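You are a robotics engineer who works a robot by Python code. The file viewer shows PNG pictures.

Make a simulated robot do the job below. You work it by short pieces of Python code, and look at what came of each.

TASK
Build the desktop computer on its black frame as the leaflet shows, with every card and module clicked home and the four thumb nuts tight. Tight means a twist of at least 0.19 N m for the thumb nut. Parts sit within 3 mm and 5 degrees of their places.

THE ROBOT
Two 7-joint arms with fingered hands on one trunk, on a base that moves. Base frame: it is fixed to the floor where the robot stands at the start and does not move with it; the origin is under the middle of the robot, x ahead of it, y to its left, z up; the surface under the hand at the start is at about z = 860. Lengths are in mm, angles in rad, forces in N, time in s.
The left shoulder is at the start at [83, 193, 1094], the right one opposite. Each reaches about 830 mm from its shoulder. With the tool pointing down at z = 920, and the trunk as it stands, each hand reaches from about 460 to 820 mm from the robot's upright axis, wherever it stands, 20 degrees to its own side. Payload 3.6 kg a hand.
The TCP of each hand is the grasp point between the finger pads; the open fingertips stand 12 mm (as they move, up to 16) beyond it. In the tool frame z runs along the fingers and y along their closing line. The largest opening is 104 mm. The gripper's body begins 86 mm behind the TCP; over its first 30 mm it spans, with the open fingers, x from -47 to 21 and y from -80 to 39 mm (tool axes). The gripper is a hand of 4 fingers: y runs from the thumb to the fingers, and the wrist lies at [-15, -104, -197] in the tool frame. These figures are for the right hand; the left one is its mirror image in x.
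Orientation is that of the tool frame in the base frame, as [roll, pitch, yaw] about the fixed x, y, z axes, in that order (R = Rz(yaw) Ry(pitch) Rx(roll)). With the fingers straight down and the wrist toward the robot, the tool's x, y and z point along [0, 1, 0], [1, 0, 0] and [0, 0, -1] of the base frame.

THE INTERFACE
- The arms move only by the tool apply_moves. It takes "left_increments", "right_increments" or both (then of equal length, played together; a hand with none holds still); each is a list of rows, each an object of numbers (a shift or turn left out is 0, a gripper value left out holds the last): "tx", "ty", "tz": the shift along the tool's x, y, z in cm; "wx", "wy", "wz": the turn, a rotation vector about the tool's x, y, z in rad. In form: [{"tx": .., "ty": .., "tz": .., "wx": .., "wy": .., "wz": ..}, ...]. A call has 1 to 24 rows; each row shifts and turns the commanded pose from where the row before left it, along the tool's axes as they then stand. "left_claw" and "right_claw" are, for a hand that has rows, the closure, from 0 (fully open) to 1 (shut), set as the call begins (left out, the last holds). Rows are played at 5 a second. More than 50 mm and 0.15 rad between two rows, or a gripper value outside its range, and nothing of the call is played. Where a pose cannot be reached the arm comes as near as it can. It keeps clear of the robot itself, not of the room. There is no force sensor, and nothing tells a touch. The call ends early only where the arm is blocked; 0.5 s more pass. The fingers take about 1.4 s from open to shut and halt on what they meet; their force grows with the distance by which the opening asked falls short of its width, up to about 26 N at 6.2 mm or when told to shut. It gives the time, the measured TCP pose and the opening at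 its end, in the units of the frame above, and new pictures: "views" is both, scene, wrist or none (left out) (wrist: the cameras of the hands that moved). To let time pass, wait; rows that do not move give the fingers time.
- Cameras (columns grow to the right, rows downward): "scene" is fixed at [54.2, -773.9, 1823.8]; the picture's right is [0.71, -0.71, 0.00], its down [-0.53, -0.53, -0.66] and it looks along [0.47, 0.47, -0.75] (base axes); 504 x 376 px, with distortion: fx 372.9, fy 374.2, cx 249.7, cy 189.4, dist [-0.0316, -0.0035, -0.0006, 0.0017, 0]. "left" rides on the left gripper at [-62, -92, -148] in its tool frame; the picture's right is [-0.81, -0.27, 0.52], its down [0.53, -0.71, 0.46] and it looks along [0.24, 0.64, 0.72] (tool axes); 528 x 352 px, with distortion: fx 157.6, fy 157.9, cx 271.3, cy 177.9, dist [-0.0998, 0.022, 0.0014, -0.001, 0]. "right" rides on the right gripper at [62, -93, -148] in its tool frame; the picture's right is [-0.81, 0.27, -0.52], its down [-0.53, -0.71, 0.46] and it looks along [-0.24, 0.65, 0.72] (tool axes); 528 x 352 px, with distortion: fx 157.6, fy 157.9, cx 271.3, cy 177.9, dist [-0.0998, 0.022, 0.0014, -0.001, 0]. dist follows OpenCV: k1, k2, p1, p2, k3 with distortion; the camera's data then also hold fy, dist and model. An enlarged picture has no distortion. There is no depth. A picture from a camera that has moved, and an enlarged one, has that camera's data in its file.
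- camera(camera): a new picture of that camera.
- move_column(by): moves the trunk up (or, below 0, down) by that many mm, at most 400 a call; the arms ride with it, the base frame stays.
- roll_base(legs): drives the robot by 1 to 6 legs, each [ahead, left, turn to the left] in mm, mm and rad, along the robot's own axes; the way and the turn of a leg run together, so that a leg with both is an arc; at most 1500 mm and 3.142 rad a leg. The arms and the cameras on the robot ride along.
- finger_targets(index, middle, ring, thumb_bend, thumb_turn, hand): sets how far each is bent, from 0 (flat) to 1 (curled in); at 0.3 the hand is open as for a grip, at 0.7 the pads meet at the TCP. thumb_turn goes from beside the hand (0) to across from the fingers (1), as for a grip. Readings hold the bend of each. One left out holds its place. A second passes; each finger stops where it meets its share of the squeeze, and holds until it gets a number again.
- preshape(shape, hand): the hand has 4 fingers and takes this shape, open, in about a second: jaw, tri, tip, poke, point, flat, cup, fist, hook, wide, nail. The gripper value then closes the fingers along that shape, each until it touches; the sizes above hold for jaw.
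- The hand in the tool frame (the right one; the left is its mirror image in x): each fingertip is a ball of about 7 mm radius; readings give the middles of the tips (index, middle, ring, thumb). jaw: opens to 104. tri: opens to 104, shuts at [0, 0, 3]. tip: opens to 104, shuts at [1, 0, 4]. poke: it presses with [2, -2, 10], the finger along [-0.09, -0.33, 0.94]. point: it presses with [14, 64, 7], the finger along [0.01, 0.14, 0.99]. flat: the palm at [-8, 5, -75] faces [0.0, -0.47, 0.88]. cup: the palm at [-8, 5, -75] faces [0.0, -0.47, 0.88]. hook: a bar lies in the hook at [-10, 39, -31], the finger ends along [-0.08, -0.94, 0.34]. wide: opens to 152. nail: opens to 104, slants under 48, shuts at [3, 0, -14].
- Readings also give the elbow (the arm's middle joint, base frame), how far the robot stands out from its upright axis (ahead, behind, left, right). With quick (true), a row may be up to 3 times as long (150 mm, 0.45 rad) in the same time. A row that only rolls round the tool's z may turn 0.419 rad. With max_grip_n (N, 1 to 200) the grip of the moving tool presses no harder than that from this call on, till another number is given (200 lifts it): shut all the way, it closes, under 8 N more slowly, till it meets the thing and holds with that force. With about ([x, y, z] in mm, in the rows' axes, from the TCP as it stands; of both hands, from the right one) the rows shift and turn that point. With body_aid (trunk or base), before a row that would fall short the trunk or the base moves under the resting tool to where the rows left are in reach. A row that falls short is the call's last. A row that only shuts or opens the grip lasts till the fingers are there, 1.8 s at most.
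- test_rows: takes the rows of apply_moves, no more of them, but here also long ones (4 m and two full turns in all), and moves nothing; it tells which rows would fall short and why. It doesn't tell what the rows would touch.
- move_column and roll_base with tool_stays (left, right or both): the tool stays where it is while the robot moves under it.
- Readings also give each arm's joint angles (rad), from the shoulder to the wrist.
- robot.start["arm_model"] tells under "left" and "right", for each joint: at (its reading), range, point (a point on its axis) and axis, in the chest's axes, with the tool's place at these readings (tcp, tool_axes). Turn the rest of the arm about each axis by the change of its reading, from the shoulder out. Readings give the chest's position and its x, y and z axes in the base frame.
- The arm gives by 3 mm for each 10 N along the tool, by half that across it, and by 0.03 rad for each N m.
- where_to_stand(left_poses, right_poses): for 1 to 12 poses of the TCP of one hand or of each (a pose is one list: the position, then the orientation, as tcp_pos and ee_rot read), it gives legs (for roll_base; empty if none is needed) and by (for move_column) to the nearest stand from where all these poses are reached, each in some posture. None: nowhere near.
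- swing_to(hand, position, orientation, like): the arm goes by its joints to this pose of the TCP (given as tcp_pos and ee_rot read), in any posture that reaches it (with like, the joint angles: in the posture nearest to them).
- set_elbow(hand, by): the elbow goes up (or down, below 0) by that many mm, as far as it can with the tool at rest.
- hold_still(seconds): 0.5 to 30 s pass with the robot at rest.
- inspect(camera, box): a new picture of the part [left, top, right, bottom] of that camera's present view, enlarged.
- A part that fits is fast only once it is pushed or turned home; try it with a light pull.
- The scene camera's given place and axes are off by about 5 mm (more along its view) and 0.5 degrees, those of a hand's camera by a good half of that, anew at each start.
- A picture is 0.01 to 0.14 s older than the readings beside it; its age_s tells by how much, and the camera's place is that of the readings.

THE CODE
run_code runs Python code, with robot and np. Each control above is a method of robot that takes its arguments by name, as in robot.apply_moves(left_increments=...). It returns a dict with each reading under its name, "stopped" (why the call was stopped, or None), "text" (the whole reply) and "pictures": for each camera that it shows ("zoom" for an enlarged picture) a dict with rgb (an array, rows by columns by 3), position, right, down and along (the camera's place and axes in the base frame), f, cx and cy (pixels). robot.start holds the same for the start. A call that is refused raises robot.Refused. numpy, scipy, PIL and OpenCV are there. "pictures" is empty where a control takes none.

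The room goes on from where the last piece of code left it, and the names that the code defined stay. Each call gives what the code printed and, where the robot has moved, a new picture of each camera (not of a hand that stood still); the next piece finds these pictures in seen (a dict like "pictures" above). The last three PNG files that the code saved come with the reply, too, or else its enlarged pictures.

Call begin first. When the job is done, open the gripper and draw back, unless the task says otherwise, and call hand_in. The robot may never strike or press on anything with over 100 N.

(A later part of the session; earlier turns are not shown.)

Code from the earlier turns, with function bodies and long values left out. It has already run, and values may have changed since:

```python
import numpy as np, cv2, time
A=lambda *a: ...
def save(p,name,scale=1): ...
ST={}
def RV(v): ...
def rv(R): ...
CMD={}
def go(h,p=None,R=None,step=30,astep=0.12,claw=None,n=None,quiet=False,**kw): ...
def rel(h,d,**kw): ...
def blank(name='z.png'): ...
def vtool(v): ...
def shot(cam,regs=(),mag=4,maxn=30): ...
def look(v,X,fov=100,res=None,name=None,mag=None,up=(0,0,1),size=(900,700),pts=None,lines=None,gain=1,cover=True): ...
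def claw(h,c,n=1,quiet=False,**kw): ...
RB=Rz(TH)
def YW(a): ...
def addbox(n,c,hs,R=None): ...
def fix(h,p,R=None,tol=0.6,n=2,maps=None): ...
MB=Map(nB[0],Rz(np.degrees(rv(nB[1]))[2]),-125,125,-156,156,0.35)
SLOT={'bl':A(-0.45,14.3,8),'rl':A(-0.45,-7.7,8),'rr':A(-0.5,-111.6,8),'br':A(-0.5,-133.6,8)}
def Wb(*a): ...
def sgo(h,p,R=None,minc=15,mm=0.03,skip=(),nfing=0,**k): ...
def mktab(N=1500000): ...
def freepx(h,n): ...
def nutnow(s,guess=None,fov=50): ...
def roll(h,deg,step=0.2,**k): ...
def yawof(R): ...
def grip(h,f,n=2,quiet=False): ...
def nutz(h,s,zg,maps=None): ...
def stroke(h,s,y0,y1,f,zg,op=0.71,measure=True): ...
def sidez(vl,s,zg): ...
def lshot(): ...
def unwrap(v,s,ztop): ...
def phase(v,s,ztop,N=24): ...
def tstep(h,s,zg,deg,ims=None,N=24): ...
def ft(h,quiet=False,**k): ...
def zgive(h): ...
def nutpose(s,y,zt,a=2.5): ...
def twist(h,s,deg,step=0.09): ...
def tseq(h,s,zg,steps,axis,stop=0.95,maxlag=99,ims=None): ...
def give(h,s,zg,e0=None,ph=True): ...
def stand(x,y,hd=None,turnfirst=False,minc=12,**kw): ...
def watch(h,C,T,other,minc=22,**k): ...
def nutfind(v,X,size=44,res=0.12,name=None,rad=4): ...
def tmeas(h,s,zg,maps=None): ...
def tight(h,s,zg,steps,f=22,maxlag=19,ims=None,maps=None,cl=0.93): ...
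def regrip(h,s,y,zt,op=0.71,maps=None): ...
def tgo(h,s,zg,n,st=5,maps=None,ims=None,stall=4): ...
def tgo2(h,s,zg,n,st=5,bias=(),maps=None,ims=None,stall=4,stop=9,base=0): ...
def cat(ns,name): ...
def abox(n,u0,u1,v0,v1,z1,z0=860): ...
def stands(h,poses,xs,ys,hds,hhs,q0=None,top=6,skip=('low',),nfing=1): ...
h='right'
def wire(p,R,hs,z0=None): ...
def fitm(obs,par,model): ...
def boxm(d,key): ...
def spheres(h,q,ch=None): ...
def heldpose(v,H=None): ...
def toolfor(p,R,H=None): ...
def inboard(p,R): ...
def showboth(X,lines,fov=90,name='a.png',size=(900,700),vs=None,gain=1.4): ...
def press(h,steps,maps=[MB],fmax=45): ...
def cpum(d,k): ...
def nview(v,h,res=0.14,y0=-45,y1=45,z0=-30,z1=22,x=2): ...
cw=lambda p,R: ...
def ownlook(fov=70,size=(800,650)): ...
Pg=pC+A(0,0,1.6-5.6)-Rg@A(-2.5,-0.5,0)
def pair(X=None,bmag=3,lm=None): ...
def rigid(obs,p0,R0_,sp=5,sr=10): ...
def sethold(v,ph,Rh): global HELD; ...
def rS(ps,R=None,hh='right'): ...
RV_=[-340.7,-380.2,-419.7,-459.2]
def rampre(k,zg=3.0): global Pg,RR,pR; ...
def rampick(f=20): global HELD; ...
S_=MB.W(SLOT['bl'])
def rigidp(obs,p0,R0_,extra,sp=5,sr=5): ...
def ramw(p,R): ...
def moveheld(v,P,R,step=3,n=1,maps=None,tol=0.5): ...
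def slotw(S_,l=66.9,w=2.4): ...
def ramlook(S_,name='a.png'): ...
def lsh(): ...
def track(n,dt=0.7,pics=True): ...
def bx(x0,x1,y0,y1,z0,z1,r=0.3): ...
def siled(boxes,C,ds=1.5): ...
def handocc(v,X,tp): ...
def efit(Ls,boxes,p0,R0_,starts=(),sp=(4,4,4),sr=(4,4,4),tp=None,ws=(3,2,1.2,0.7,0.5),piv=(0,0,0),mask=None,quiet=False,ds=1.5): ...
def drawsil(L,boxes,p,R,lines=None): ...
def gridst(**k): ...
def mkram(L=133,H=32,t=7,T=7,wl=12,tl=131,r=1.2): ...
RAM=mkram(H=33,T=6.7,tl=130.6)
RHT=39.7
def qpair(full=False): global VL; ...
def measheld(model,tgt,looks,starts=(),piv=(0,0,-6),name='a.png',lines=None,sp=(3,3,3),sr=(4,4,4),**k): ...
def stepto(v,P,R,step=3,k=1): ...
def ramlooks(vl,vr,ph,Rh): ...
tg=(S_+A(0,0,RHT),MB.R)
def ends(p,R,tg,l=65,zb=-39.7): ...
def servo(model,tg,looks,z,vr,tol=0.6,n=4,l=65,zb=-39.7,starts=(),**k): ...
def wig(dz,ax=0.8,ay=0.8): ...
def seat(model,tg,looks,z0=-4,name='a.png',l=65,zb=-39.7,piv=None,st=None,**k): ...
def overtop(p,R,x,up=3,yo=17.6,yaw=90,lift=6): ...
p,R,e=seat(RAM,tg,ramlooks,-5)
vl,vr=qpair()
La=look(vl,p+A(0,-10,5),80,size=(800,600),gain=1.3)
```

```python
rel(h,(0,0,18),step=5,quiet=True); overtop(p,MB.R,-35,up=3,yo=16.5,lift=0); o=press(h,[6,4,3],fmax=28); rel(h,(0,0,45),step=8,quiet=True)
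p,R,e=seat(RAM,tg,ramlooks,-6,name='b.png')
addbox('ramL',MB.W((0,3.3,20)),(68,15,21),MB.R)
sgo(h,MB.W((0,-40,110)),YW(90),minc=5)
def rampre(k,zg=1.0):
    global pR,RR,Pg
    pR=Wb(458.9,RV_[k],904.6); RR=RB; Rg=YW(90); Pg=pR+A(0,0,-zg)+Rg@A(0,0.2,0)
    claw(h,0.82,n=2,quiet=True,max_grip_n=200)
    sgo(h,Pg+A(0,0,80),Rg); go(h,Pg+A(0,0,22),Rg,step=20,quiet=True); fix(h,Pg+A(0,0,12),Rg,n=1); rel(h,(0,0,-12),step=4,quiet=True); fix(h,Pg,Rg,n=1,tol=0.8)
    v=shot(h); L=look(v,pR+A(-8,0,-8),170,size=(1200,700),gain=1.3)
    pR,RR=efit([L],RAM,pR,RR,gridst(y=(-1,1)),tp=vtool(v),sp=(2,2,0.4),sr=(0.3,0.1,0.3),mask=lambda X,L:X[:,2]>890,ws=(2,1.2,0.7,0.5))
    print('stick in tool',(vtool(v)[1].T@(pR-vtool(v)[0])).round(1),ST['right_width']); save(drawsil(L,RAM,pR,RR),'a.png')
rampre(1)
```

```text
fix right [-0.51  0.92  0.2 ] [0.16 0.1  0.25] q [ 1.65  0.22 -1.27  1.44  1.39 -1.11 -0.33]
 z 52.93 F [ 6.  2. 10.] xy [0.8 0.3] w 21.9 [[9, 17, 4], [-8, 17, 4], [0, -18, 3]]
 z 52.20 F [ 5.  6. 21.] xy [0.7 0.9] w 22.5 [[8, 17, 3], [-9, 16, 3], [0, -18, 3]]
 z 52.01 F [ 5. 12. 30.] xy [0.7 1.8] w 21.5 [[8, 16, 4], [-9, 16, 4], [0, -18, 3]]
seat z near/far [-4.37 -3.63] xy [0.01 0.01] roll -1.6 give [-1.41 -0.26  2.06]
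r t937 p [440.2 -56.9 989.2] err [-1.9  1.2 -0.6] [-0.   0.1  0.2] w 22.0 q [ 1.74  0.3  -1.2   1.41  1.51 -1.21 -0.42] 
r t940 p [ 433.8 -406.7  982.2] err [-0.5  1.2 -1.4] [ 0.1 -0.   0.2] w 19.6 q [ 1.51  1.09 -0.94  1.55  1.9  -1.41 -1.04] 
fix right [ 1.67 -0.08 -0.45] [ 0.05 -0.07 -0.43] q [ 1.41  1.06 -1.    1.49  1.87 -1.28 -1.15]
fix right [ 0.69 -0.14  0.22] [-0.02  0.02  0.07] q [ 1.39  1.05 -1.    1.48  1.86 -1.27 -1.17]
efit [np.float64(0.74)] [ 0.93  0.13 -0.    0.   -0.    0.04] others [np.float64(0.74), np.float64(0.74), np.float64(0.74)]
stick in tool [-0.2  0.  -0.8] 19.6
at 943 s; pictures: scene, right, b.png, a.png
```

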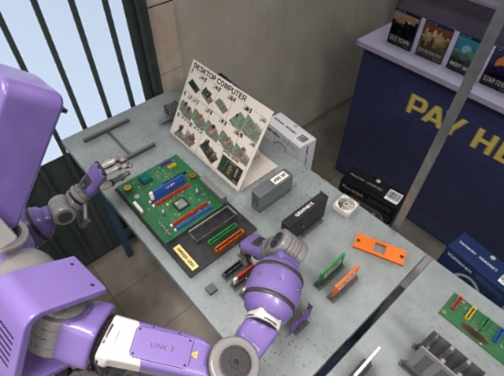

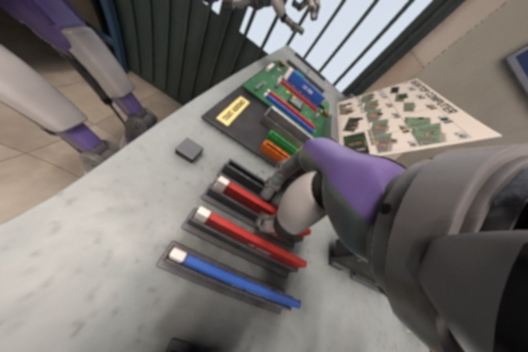

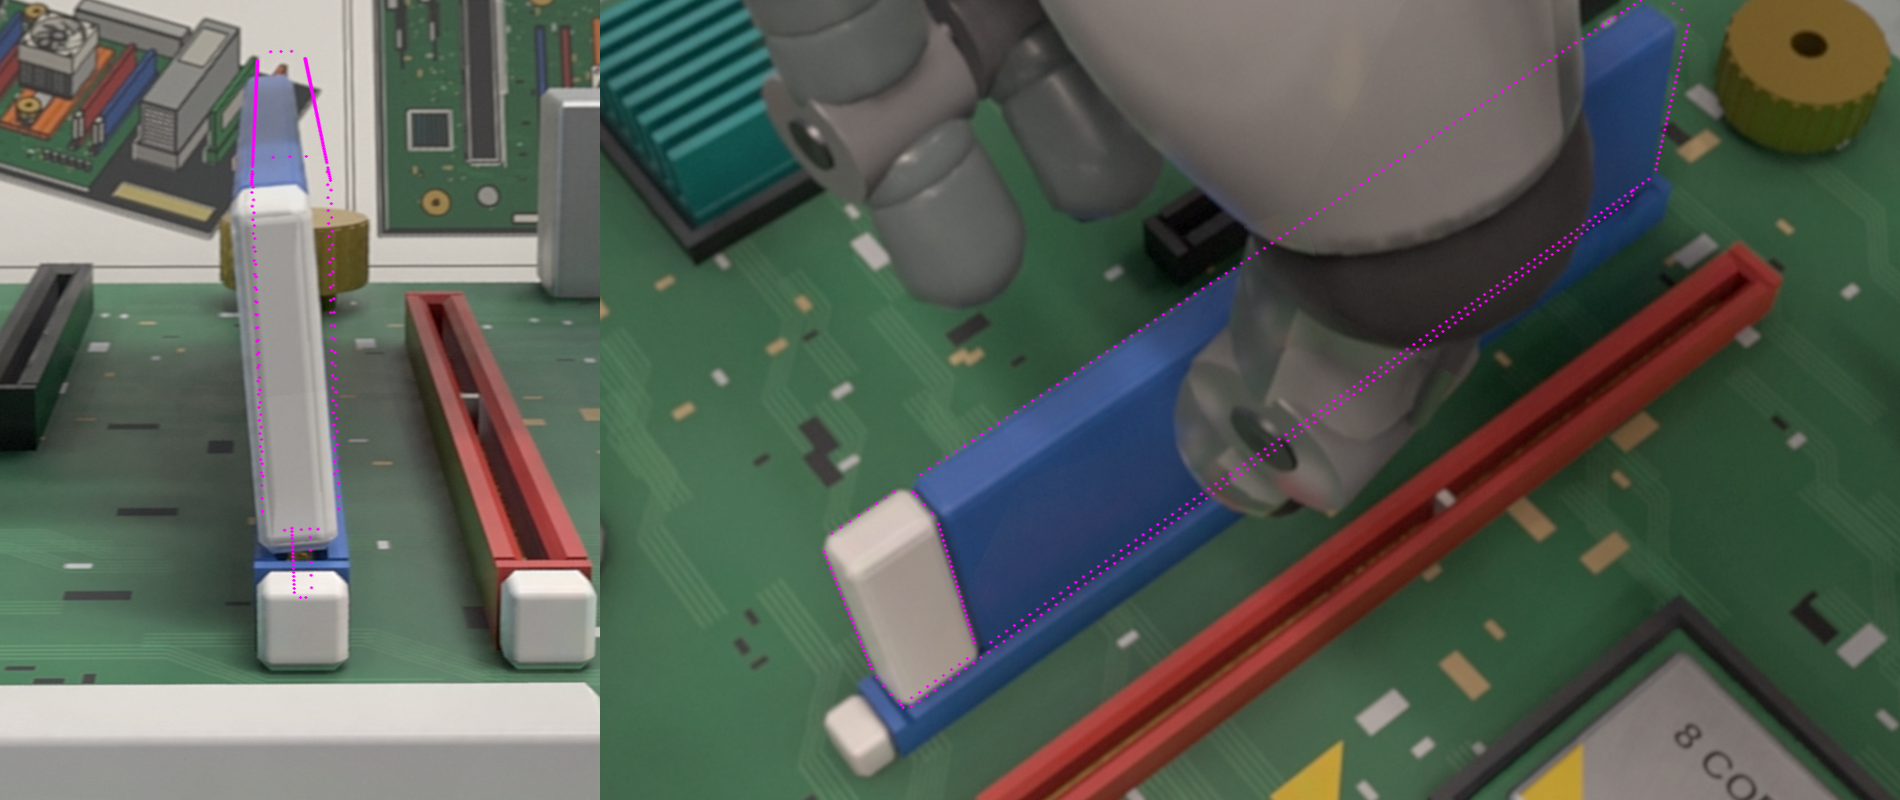

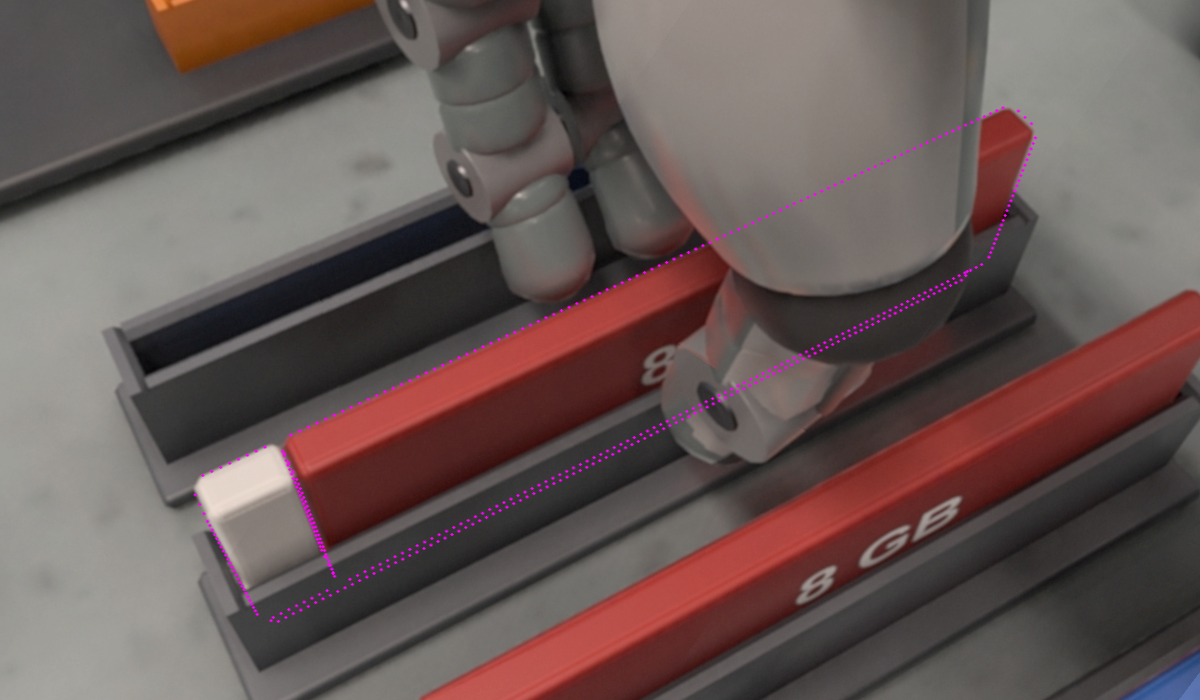

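```python
def ramcarry(slot,f=8):
    global S_,tg,vr
    rampick(f); S_=MB.W(SLOT[slot]); tg=(S_+A(0,0,RHT),MB.R)
    p,R=toolfor(tg[0]+A(0,0,58),MB.R); go(h,A(CMD[h][0][0],CMD[h][0][1],max(p[2],CMD[h][0][2])),quiet=True); sgo(h,p,R,step=25)
    p,R=toolfor(tg[0]+A(0,0,12),MB.R); go(h,p,R,step=10,quiet=True)
    p,R,vr,Ls=measheld(RAM,tg,ramlooks,gridst(rz=(-4,-2,0,2,4),rx=(-3,0,3),ry=(-1,1)))
ramcarry('rl')
```

```text
right claw 1.0 w 3.0 [[9.1, 9.5, 3.3], [-9.8, 7.5, 4.1], [-25.4, -4.7, -65.4], [-0.5, -8.9, 3.3]] [0.69, 0.69, 1.0, 0.69, 1.0] 
held at [-0.6 -0.1 -1. ]
r t949 p [ 436.7 -409.   990.9] err [ 0.4  0.  -0. ] [-0.   0.1 -0.2] w 3.0 q [ 1.55  1.08 -0.96  1.54  1.91 -1.42 -1.04] 
[[9.1, 9.5, 3.3], [-9.8, 7.5, 4.1], [-24.5, -5.6, -66.1], [-0.5, -8.9, 3.3]] 3.0
r t953 p [442.2 -24.  987.9] err [-0.9  1.7  3.4] [ 0.2 -0.1 -0.3] w 3.0 q [ 1.74  0.2  -1.2   1.32  1.47 -1.2  -0.4 ] 
efit [np.float64(0.72), np.float64(0.7)] [-0.1  -0.24 -0.83  0.12  1.57 -1.22] others [np.float64(0.71), np.float64(0.71), np.float64(0.71), np.float64(0.7), np.float64(0.69), np.float64(0.69)]
  off [ 0.24 -0.38 14.33] rot [ 0.4   1.28 -1.51] give [ 0.17 -0.13  3.16] w 2.7 t954
at 954 s; pictures: scene, right, a.png
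```

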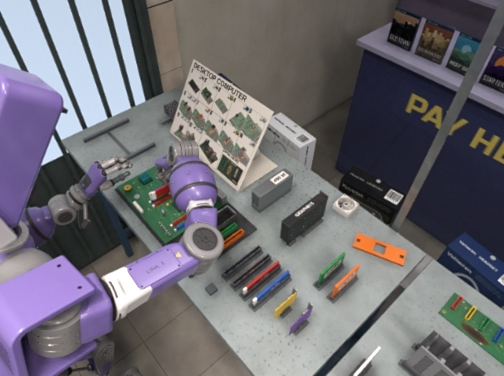

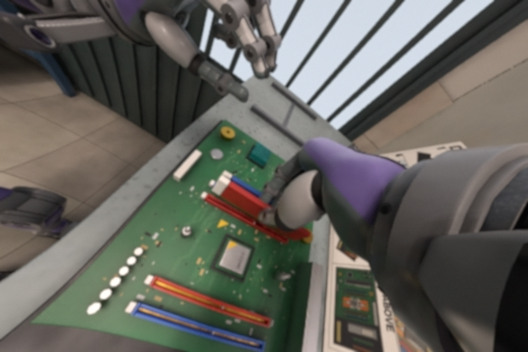

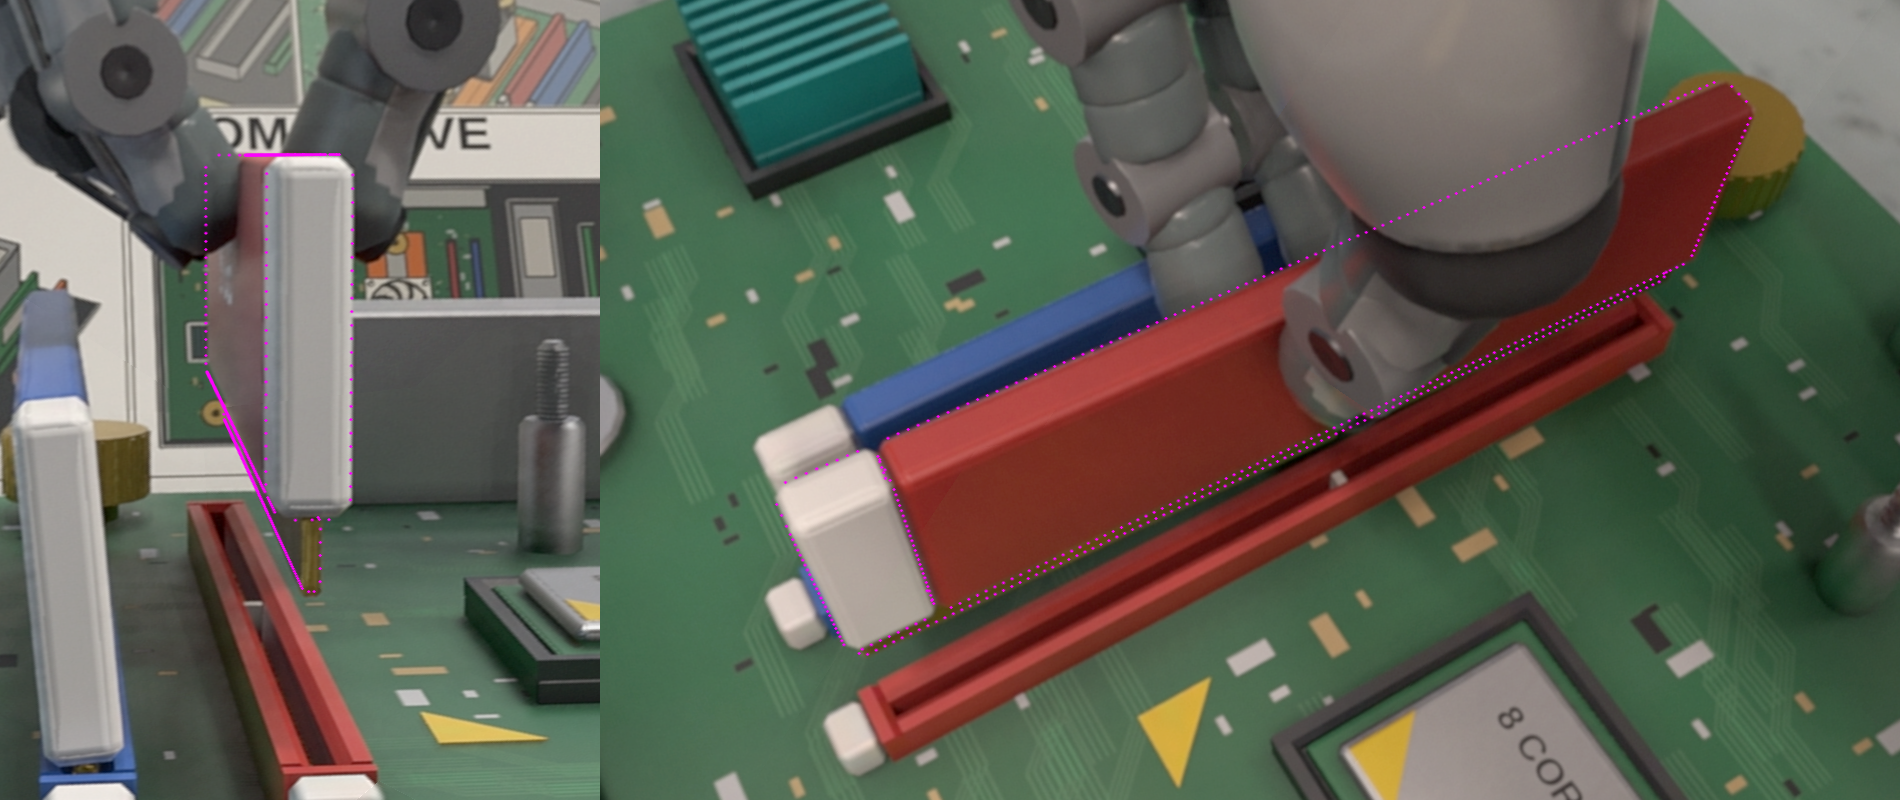

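```python
ok,vr=servo(RAM,tg,ramlooks,1.5,vr,tol=0.7,n=5,starts=gridst(rz=(-1.5,1.5)))
if ok:
    g0=vtool(vr)[0]-CMD[h][0]; rel(h,(0,0,-5),step=2); p,R,vr,Ls=measheld(RAM,tg,ramlooks,gridst(z=(-1,1),rx=(-1.5,1.5))); print(ends(p,R,tg).round(2))
```

```text
efit [np.float64(0.69), np.float64(0.76)] [ 0.44  0.08  0.03 -1.17  0.02  0.83] others [np.float64(0.73), np.float64(0.72), np.float64(0.6)]
  off [0.17 0.81 0.66] rot [-1.15  0.3   0.87] give [-0.07  0.5   2.29] w 2.6 t956
   ends [[-0.01, -0.96, 1.0], [-0.07, 0.97, 0.33]]
efit [np.float64(0.67), np.float64(0.76)] [-0.    0.09 -0.21 -0.53  0.42  0.47] others [np.float64(0.71), np.float64(0.71), np.float64(0.59)]
  off [-0.48  0.31  1.3 ] rot [-0.55  0.38  0.81] give [-0.58  0.68  2.31] w 2.4 t956
   ends [[-0.7, -0.99, 1.72], [-0.8, 0.8, 0.9]]
efit [np.float64(0.68), np.float64(0.76)] [-0.19 -0.19  0.23  0.09 -0.18 -0.21] others [np.float64(0.72), np.float64(0.72), np.float64(0.62)]
  off [ 0.13 -0.67  1.38] rot [-0.11 -0.1  -0.38] give [-0.27  0.2   1.96] w 2.4 t956
   ends [[0.24, -0.32, 1.24], [0.13, -1.23, 1.53]]
efit [np.float64(0.68), np.float64(0.75)] [ 0.25  0.22 -0.31  0.1   0.25  0.23] others [np.float64(0.72), np.float64(0.72), np.float64(0.58)]
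  off [-0.3   0.51  1.03] rot [0.01 0.14 0.32] give [-0.82  0.53  1.79] w 2.4 t957
   ends [[-0.35, 0.15, 1.16], [-0.48, 0.8, 0.92]]
efit [np.float64(0.71), np.float64(0.74)] [-0.69 -0.11 -0.09  0.6  -0.32 -1.54] others [np.float64(0.72), np.float64(0.72), np.float64(0.5)]
  off [-0.28 -0.26  1.94] rot [ 0.62 -0.19 -1.61] give [-0.39  0.41  2.32] w 2.4 t958
   ends [[-0.06, 1.98, 1.7], [-0.27, -1.75, 2.2]]
at 958 s; pictures: scene, right, a.png
```

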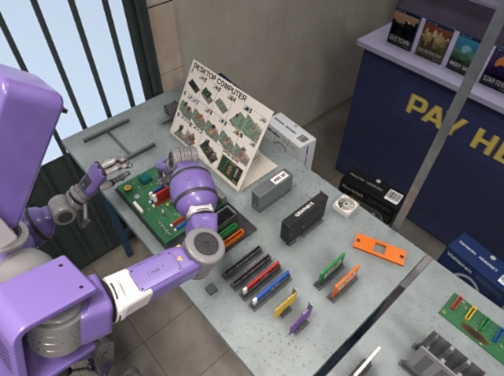

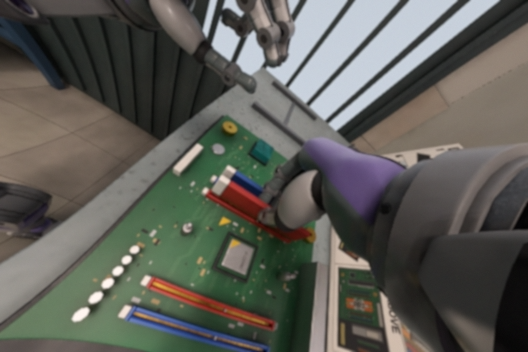

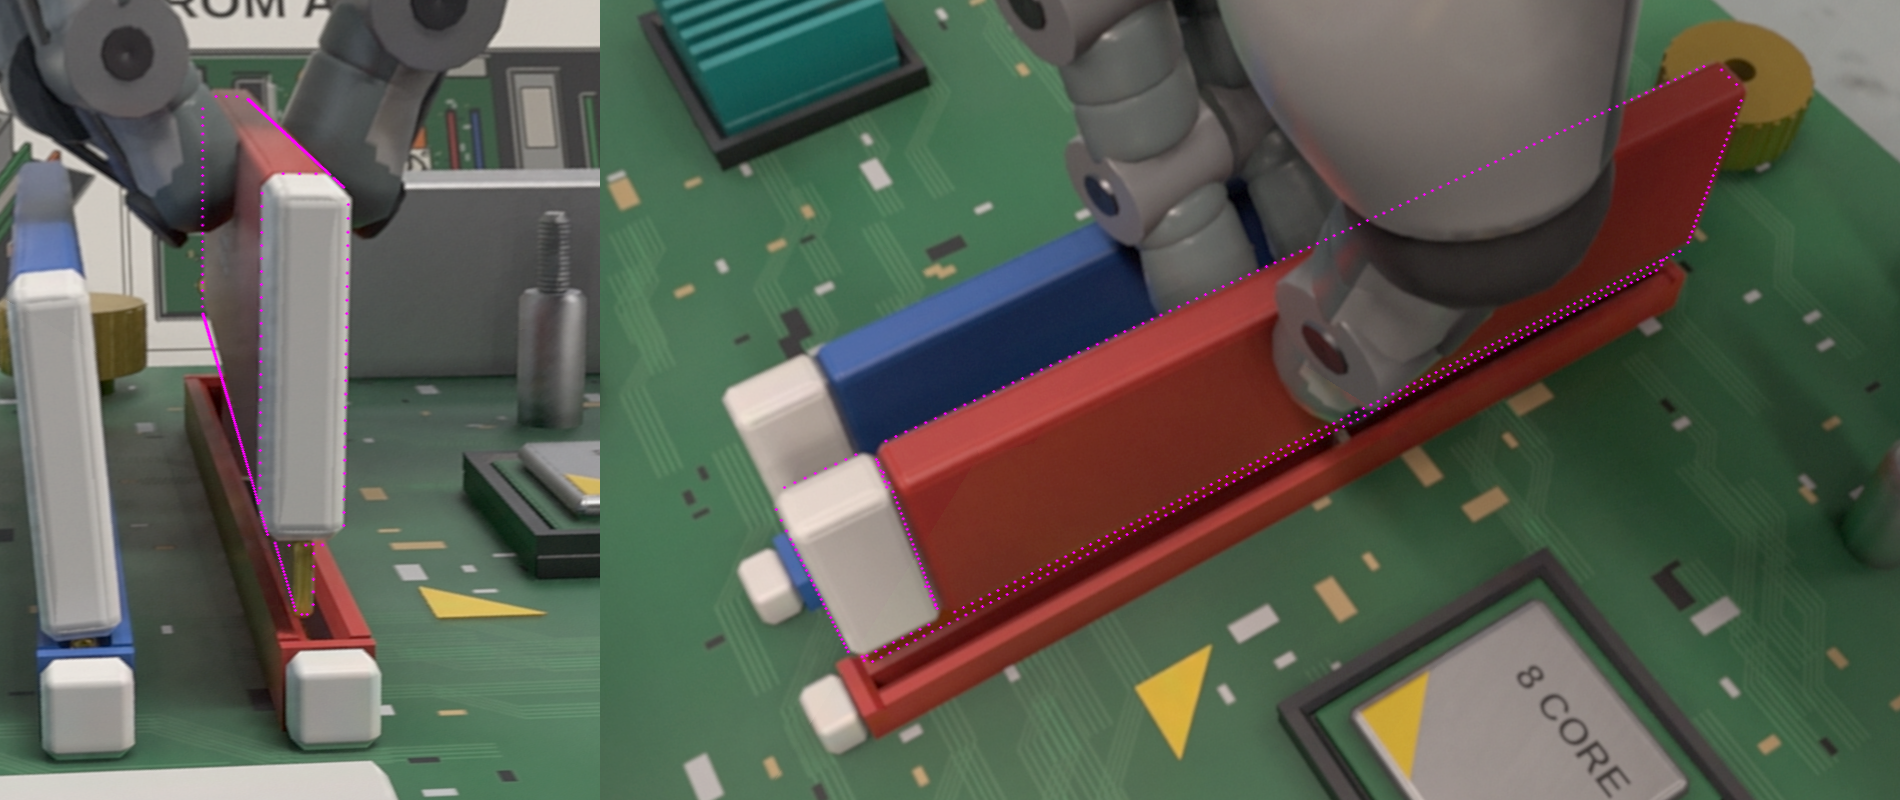

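```python
def servo(model,tg,looks,z,vr,tol=(0.8,1.0),n=5,l=65,zb=-39.7,starts=(),gain=0.7,**k):
    for i in range(n):
        p,Rt=toolfor(tg[0]+A(0,0,z),tg[1]); pm,Rr=vtool(vr); d=p-pm; w=rv(Rt@Rr.T)
        d=d*np.where(np.abs(d)>2.5,1,gain); w=w*np.where(np.abs(w)>0.015,1,gain)
        go(h,CMD[h][0]+d,RV(w)@CMD[h][1],step=3,astep=0.03,quiet=True)
        p,R,vr,Ls=measheld(model,tg,looks,starts,quiet=True,**k); e=ends(p,R,tg,l,zb); print('   ends',e.round(2).tolist())
        if (np.abs(e[:,:2])<A(tol)).all() and abs(e[0,2]-e[1,2])<1.5 and abs(e[:,2].mean()-z)<1.2: return True,vr
    return False,vr
ok,vr=servo(RAM,tg,ramlooks,1.2,vr,starts=gridst(rz=(-1.5,1.5)))
if ok:
    g0=vtool(vr)[0]-CMD[h][0]; rel(h,(0,0,-4.5),step=2.3); p,R,vr,Ls=measheld(RAM,tg,ramlooks,gridst(z=(-1,1),rx=(-1.5,1.5))); print(ends(p,R,tg).round(2))
```

```text
off [-0.31 -0.06  1.53] rot [ 0.45  0.04 -0.14] give [-0.72  0.24  2.68] w 2.4 t958
   ends [[-0.28, 0.4, 1.54], [-0.46, 0.0, 1.54]]
r t959 p [441.9 -24.5 925. ] err [-1.6  1.6  2.7] [ 0.5 -0.2 -0.4] w 2.5 q [ 1.64  0.22 -1.24  1.31  1.42 -1.08 -0.5 ] 
efit [np.float64(0.69), np.float64(0.74)] [ 0.03 -0.09  0.56 -0.88 -0.34 -0.2 ] others [np.float64(0.72), np.float64(0.71), np.float64(0.69), np.float64(0.62), np.float64(0.61)]
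  off [-0.54  0.49 -1.03] rot [-0.44 -0.37 -0.28] give [-0.9   0.79  4.07] w 2.5 t959
[[-0.21  0.48 -1.49]
 [-0.42 -0.25 -0.53]]
at 959 s; pictures: scene, right, a.png
```

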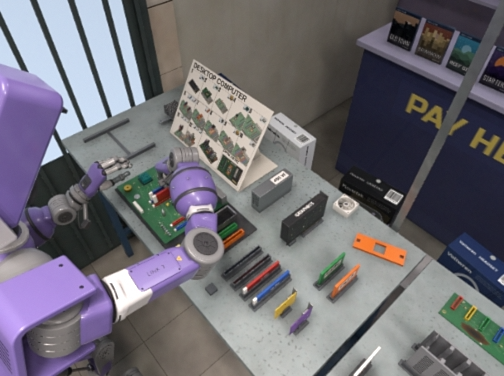

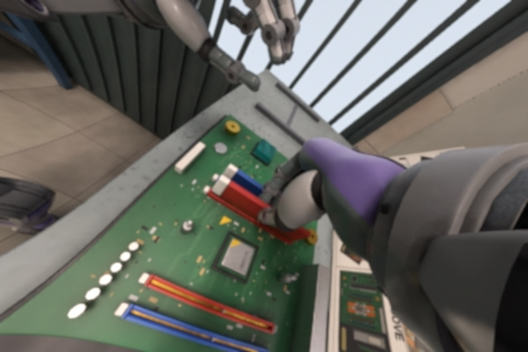

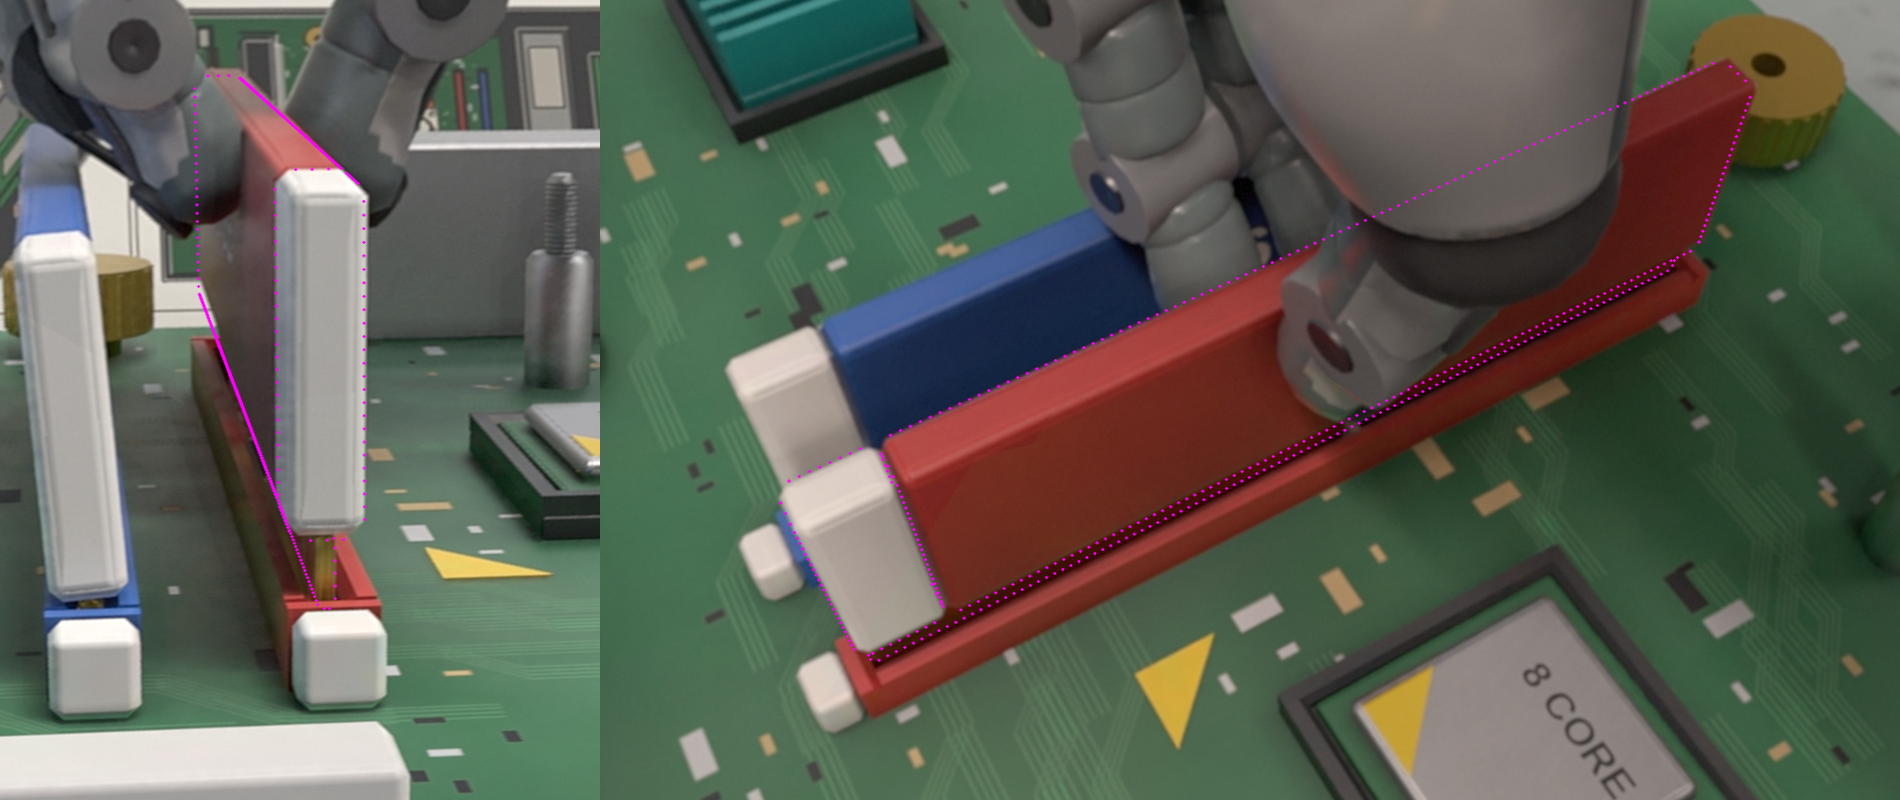

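```python
def seat(model,tg,looks,z0=-4,name='a.png',l=65,zb=-39.7,piv=None,st=None,**k):
    vl,vr=qpair(); p0=tg[0]+A(0,0,z0); Ls=looks(vl,vr,p0,tg[1])
    p,R=efit(Ls,model,p0,tg[1],gridst(z=(-1.5,1.5),ry=(-.8,.8),rx=(-3.5,0,3.5)) if st is None else st,tp=vtool(vr),piv=(0,0,zb+2) if piv is None else piv,sp=(0.15,0.1,4),sr=(4,2,0.06),ws=(1.5,1,0.7,0.5),quiet=True,**k)
    e=ends(p,R,tg,l,zb); print('seat z near/far',e[:,2].round(2),'xy',e[:,:2].mean(0).round(2),'roll %.1f'%np.degrees(rv(tg[1].T@R))[0],'give',(vtool(vr)[0]-CMD[h][0]).round(2),'w',ST[h+'_width'])
    if name: save(np.hstack([drawsil(L,model,p,R) for L in Ls]),name)
    return p,R,e
def pitch(deg): p,R=CMD[h]; go(h,p,RV(MB.R@A(0,np.radians(deg),0))@R,n=1,quiet=True)
pitch(0.7); rel(h,(0,0,-1.5),quiet=True); claw(h,1.0,max_grip_n=18,n=1)
for i in range(4):
    rel(h,(0,-0.2,-2.2),n=1,quiet=True); p,R,e=seat(RAM,tg,ramlooks,-2)
    if e[:,2].max()<-2.2 or e[:,2].min()<-4: break
```

```text
right claw 1.0 w 3.1 [[8.2, 8.1, 3.7], [-9.7, 7.8, 4.4], [-24.8, -3.9, -64.8], [-0.9, -7.6, 2.8]] [0.69, 0.69, 1.0, 0.69, 1.0] 
seat z near/far [-2.05 -2.33] xy [-0.02 -0.12] roll -2.8 give [-1.37  1.42  6.34] w 3.2
seat z near/far [-2.01 -2.49] xy [-0.02 -0.12] roll -2.8 give [-1.33  1.72  8.31] w 3.4
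seat z near/far [-1.98 -2.51] xy [-0.01 -0.1 ] roll -2.1 give [-1.45  1.63 10.07] w 3.5
seat z near/far [-2.01 -2.6 ] xy [-0.01 -0.09] roll -2.0 give [-1.31  2.   11.83] w 3.6
at 962 s; pictures: scene, a.png
```

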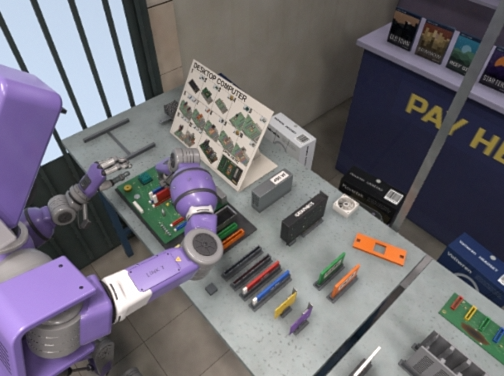

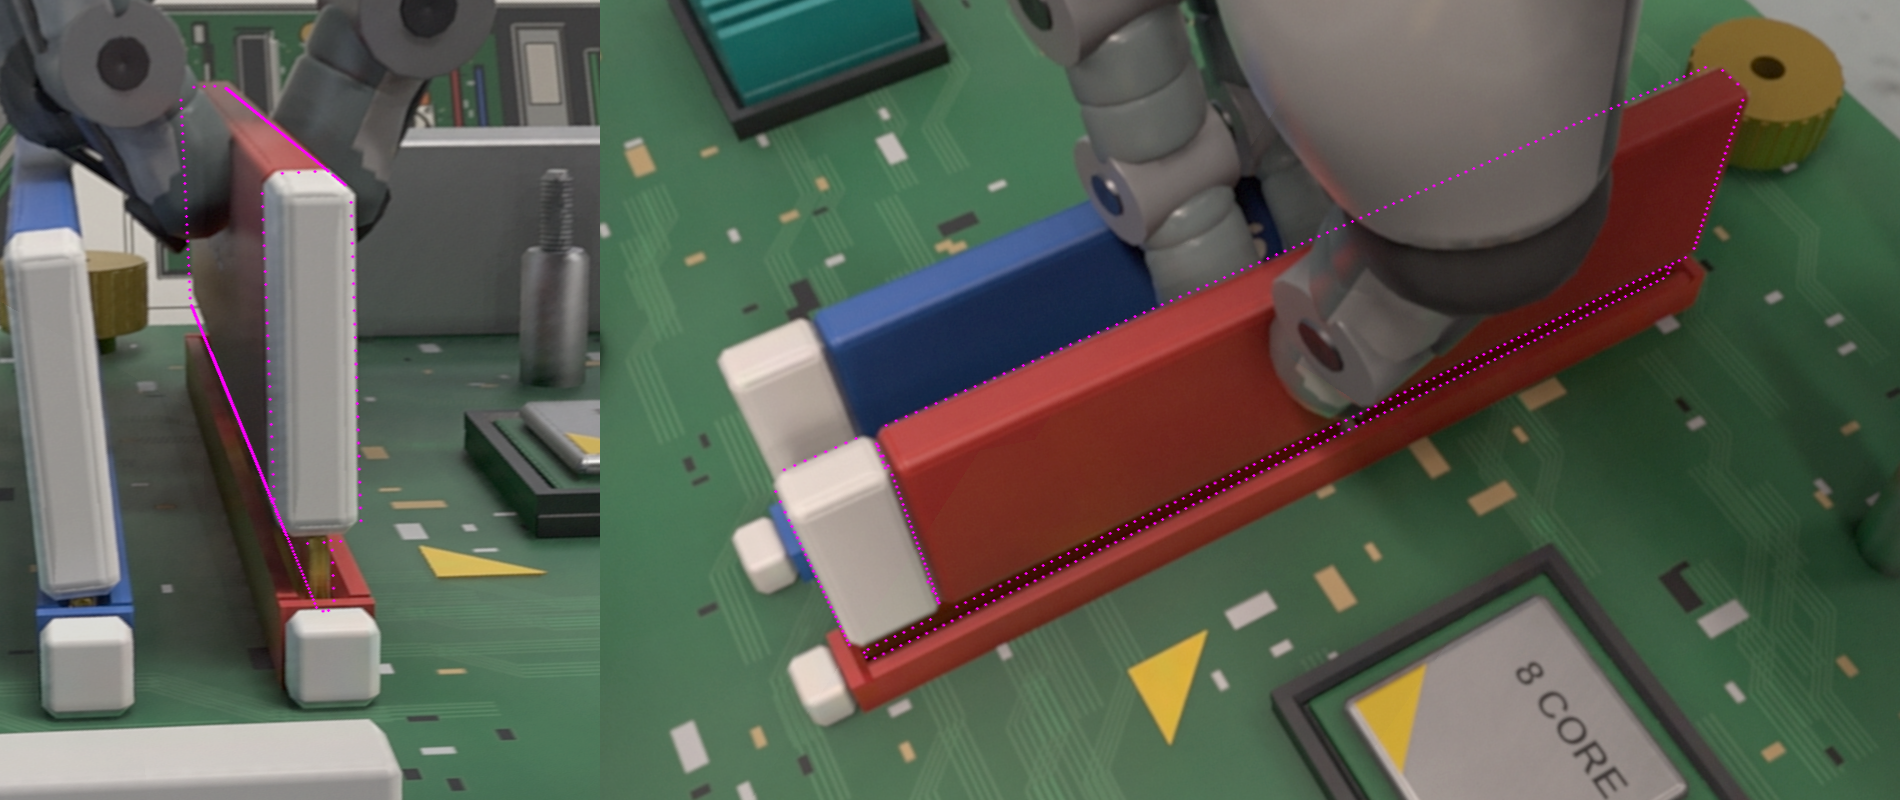

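```python
rel(h,(0,-1.5,1.5),n=1,quiet=True); p,R,e=seat(RAM,tg,ramlooks,-2)
rel(h,(1.2,-1.0,0),n=1,quiet=True); p,R,e=seat(RAM,tg,ramlooks,-3)
vl,vr=qpair(); Lk=[look(vr,S_+MB.R@A(x,0,1),28,size=(470,450),gain=1.8,mag=6) for x in (-62,7.5,62)]+[look(vl,S_+MB.R@A(-66,0,2),20,size=(470,450),gain=1.5,mag=6)]; save(np.hstack([L.im for L in Lk]),'b.png')
```

```text
seat z near/far [-2.16 -2.84] xy [0.03 0.06] roll 0.4 give [-1.21  2.41  9.7 ] w 3.6
seat z near/far [-2.31 -2.98] xy [0.01 0.12] roll 1.9 give [-2.38  2.56  9.48] w 3.6
at 963 s; pictures: scene, a.png, b.png
```

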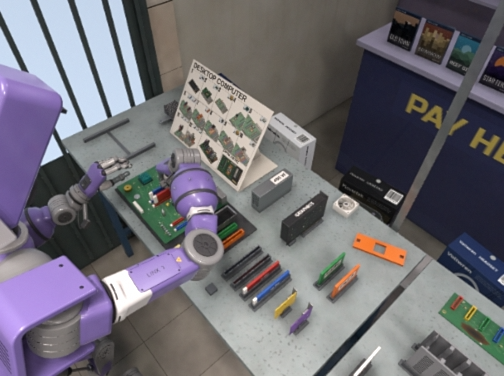

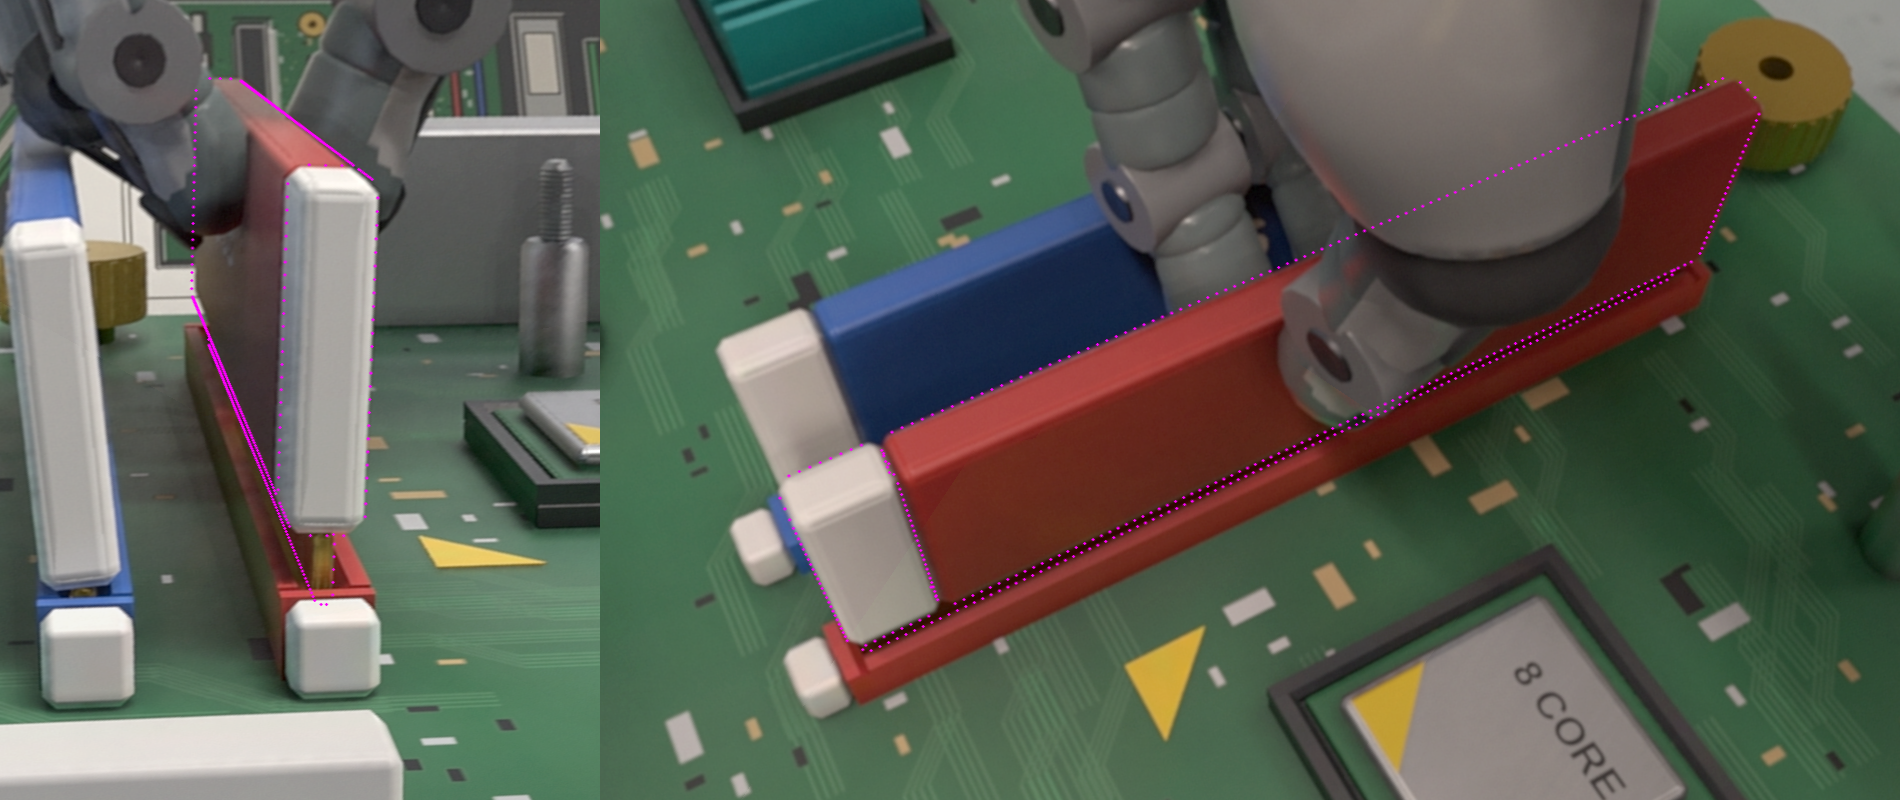

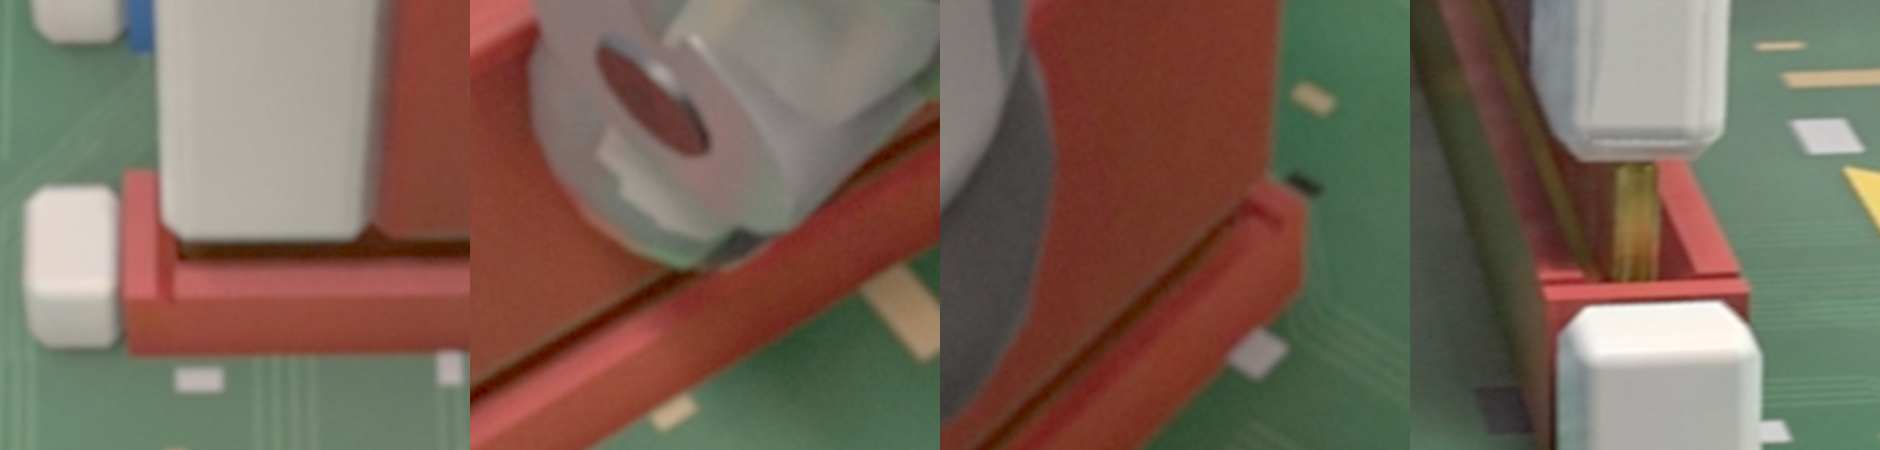

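```python
claw(h,1.0,max_grip_n=26,n=1); rel(h,(0,0.7,0),n=1,quiet=True)
for i in range(3):
    rel(h,(0,-0.2,-1.8),n=1,quiet=True); p,R,e=seat(RAM,tg,ramlooks,-3)
    if e[:,2].max()<-3 or e[:,2].min()<-4.5: break
blank('b.png')
```

```text
right claw 1.0 w 2.7 [[5.9, 7.3, 2.5], [-8.3, 8.5, 3.7], [-24.8, -3.4, -66.0], [1.5, -7.8, 1.9]] [0.7, 0.7, 1.0, 0.69, 1.0] 
seat z near/far [-2.49 -3.11] xy [-0.01  0.12] roll 2.2 give [-0.69  1.82 10.94] w 2.4
seat z near/far [-2.38 -3.12] xy [0.01 0.11] roll 1.7 give [-0.33  2.4  12.57] w 2.3
seat z near/far [-2.43 -3.25] xy [0.   0.12] roll 1.3 give [-2.36  2.96 14.  ] w 3.1
at 965 s; pictures: scene, a.png, b.png
```

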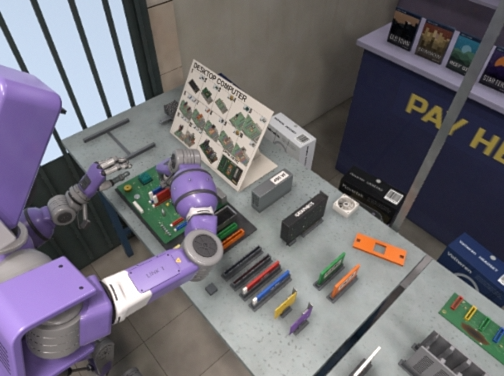

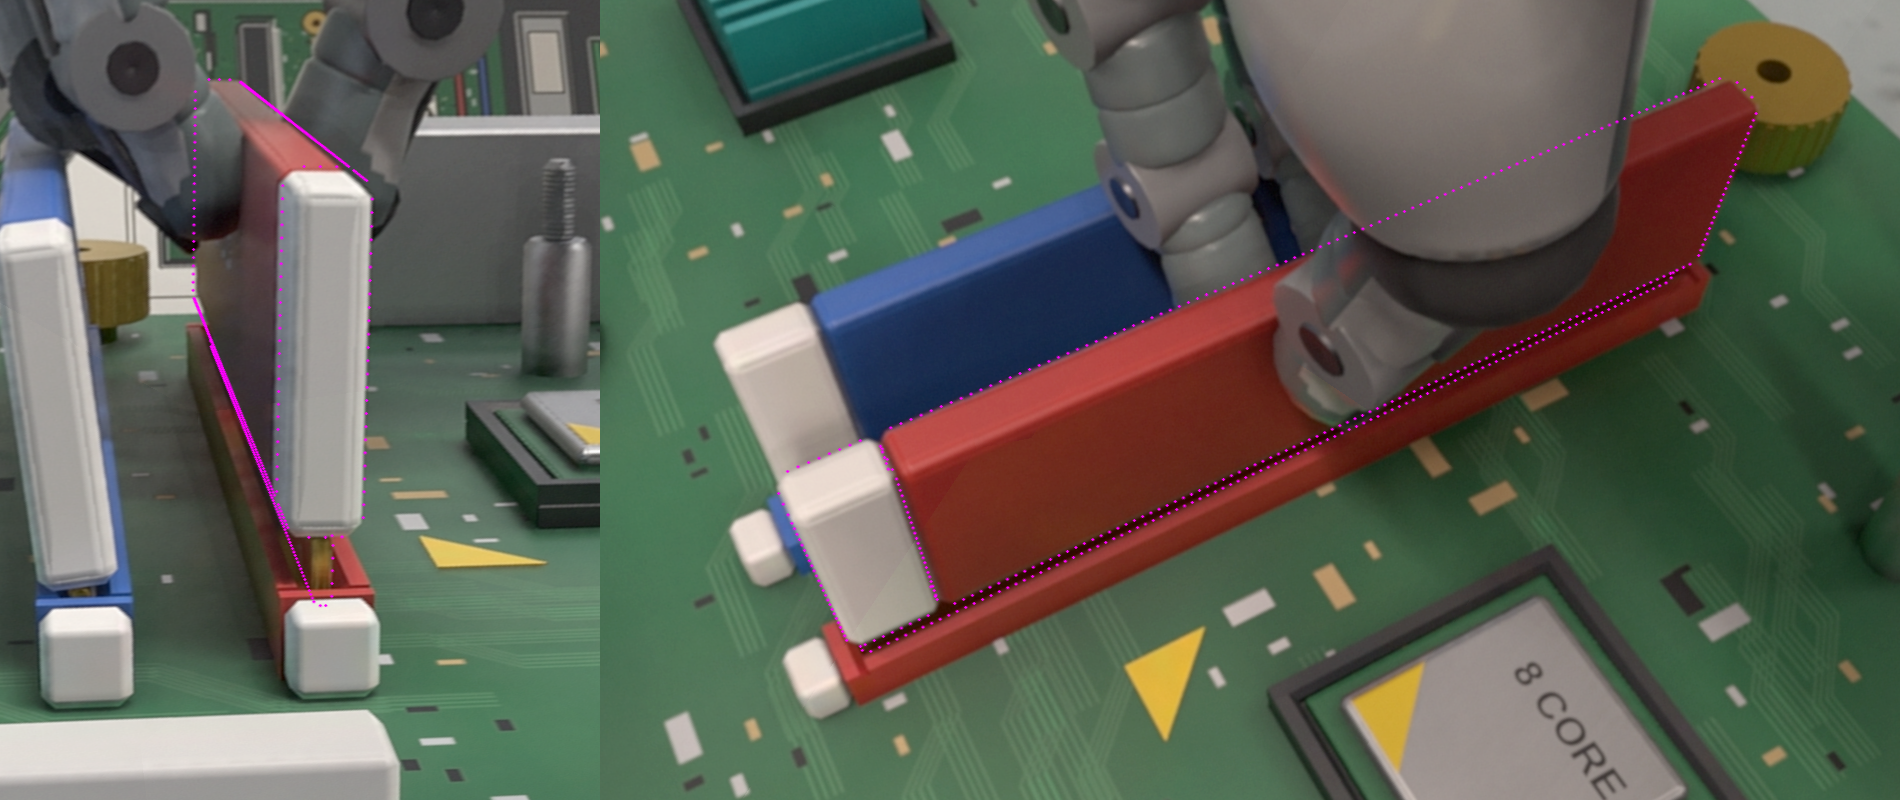

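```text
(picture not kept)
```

```python
rel(h,(0,0.5,11),step=4,quiet=True); claw(h,0.91,n=2,max_grip_n=200); rel(h,(0,-1,0),quiet=True); p,R,e=seat(RAM,tg,ramlooks,-3)
```

```text
right claw 0.91 w 11.2 [[6.1, 11.3, 5.0], [-12.6, 9.9, 2.7], [-24.8, -3.4, -66.0], [-0.4, -10.5, 2.0]] [0.67, 0.68, 1.0, 0.66, 1.0] 
seat z near/far [-2.78 -3.46] xy [0.   0.18] roll 3.9 give [-0.07  0.89  3.47] w 10.9
at 968 s; pictures: scene, right, a.png
```

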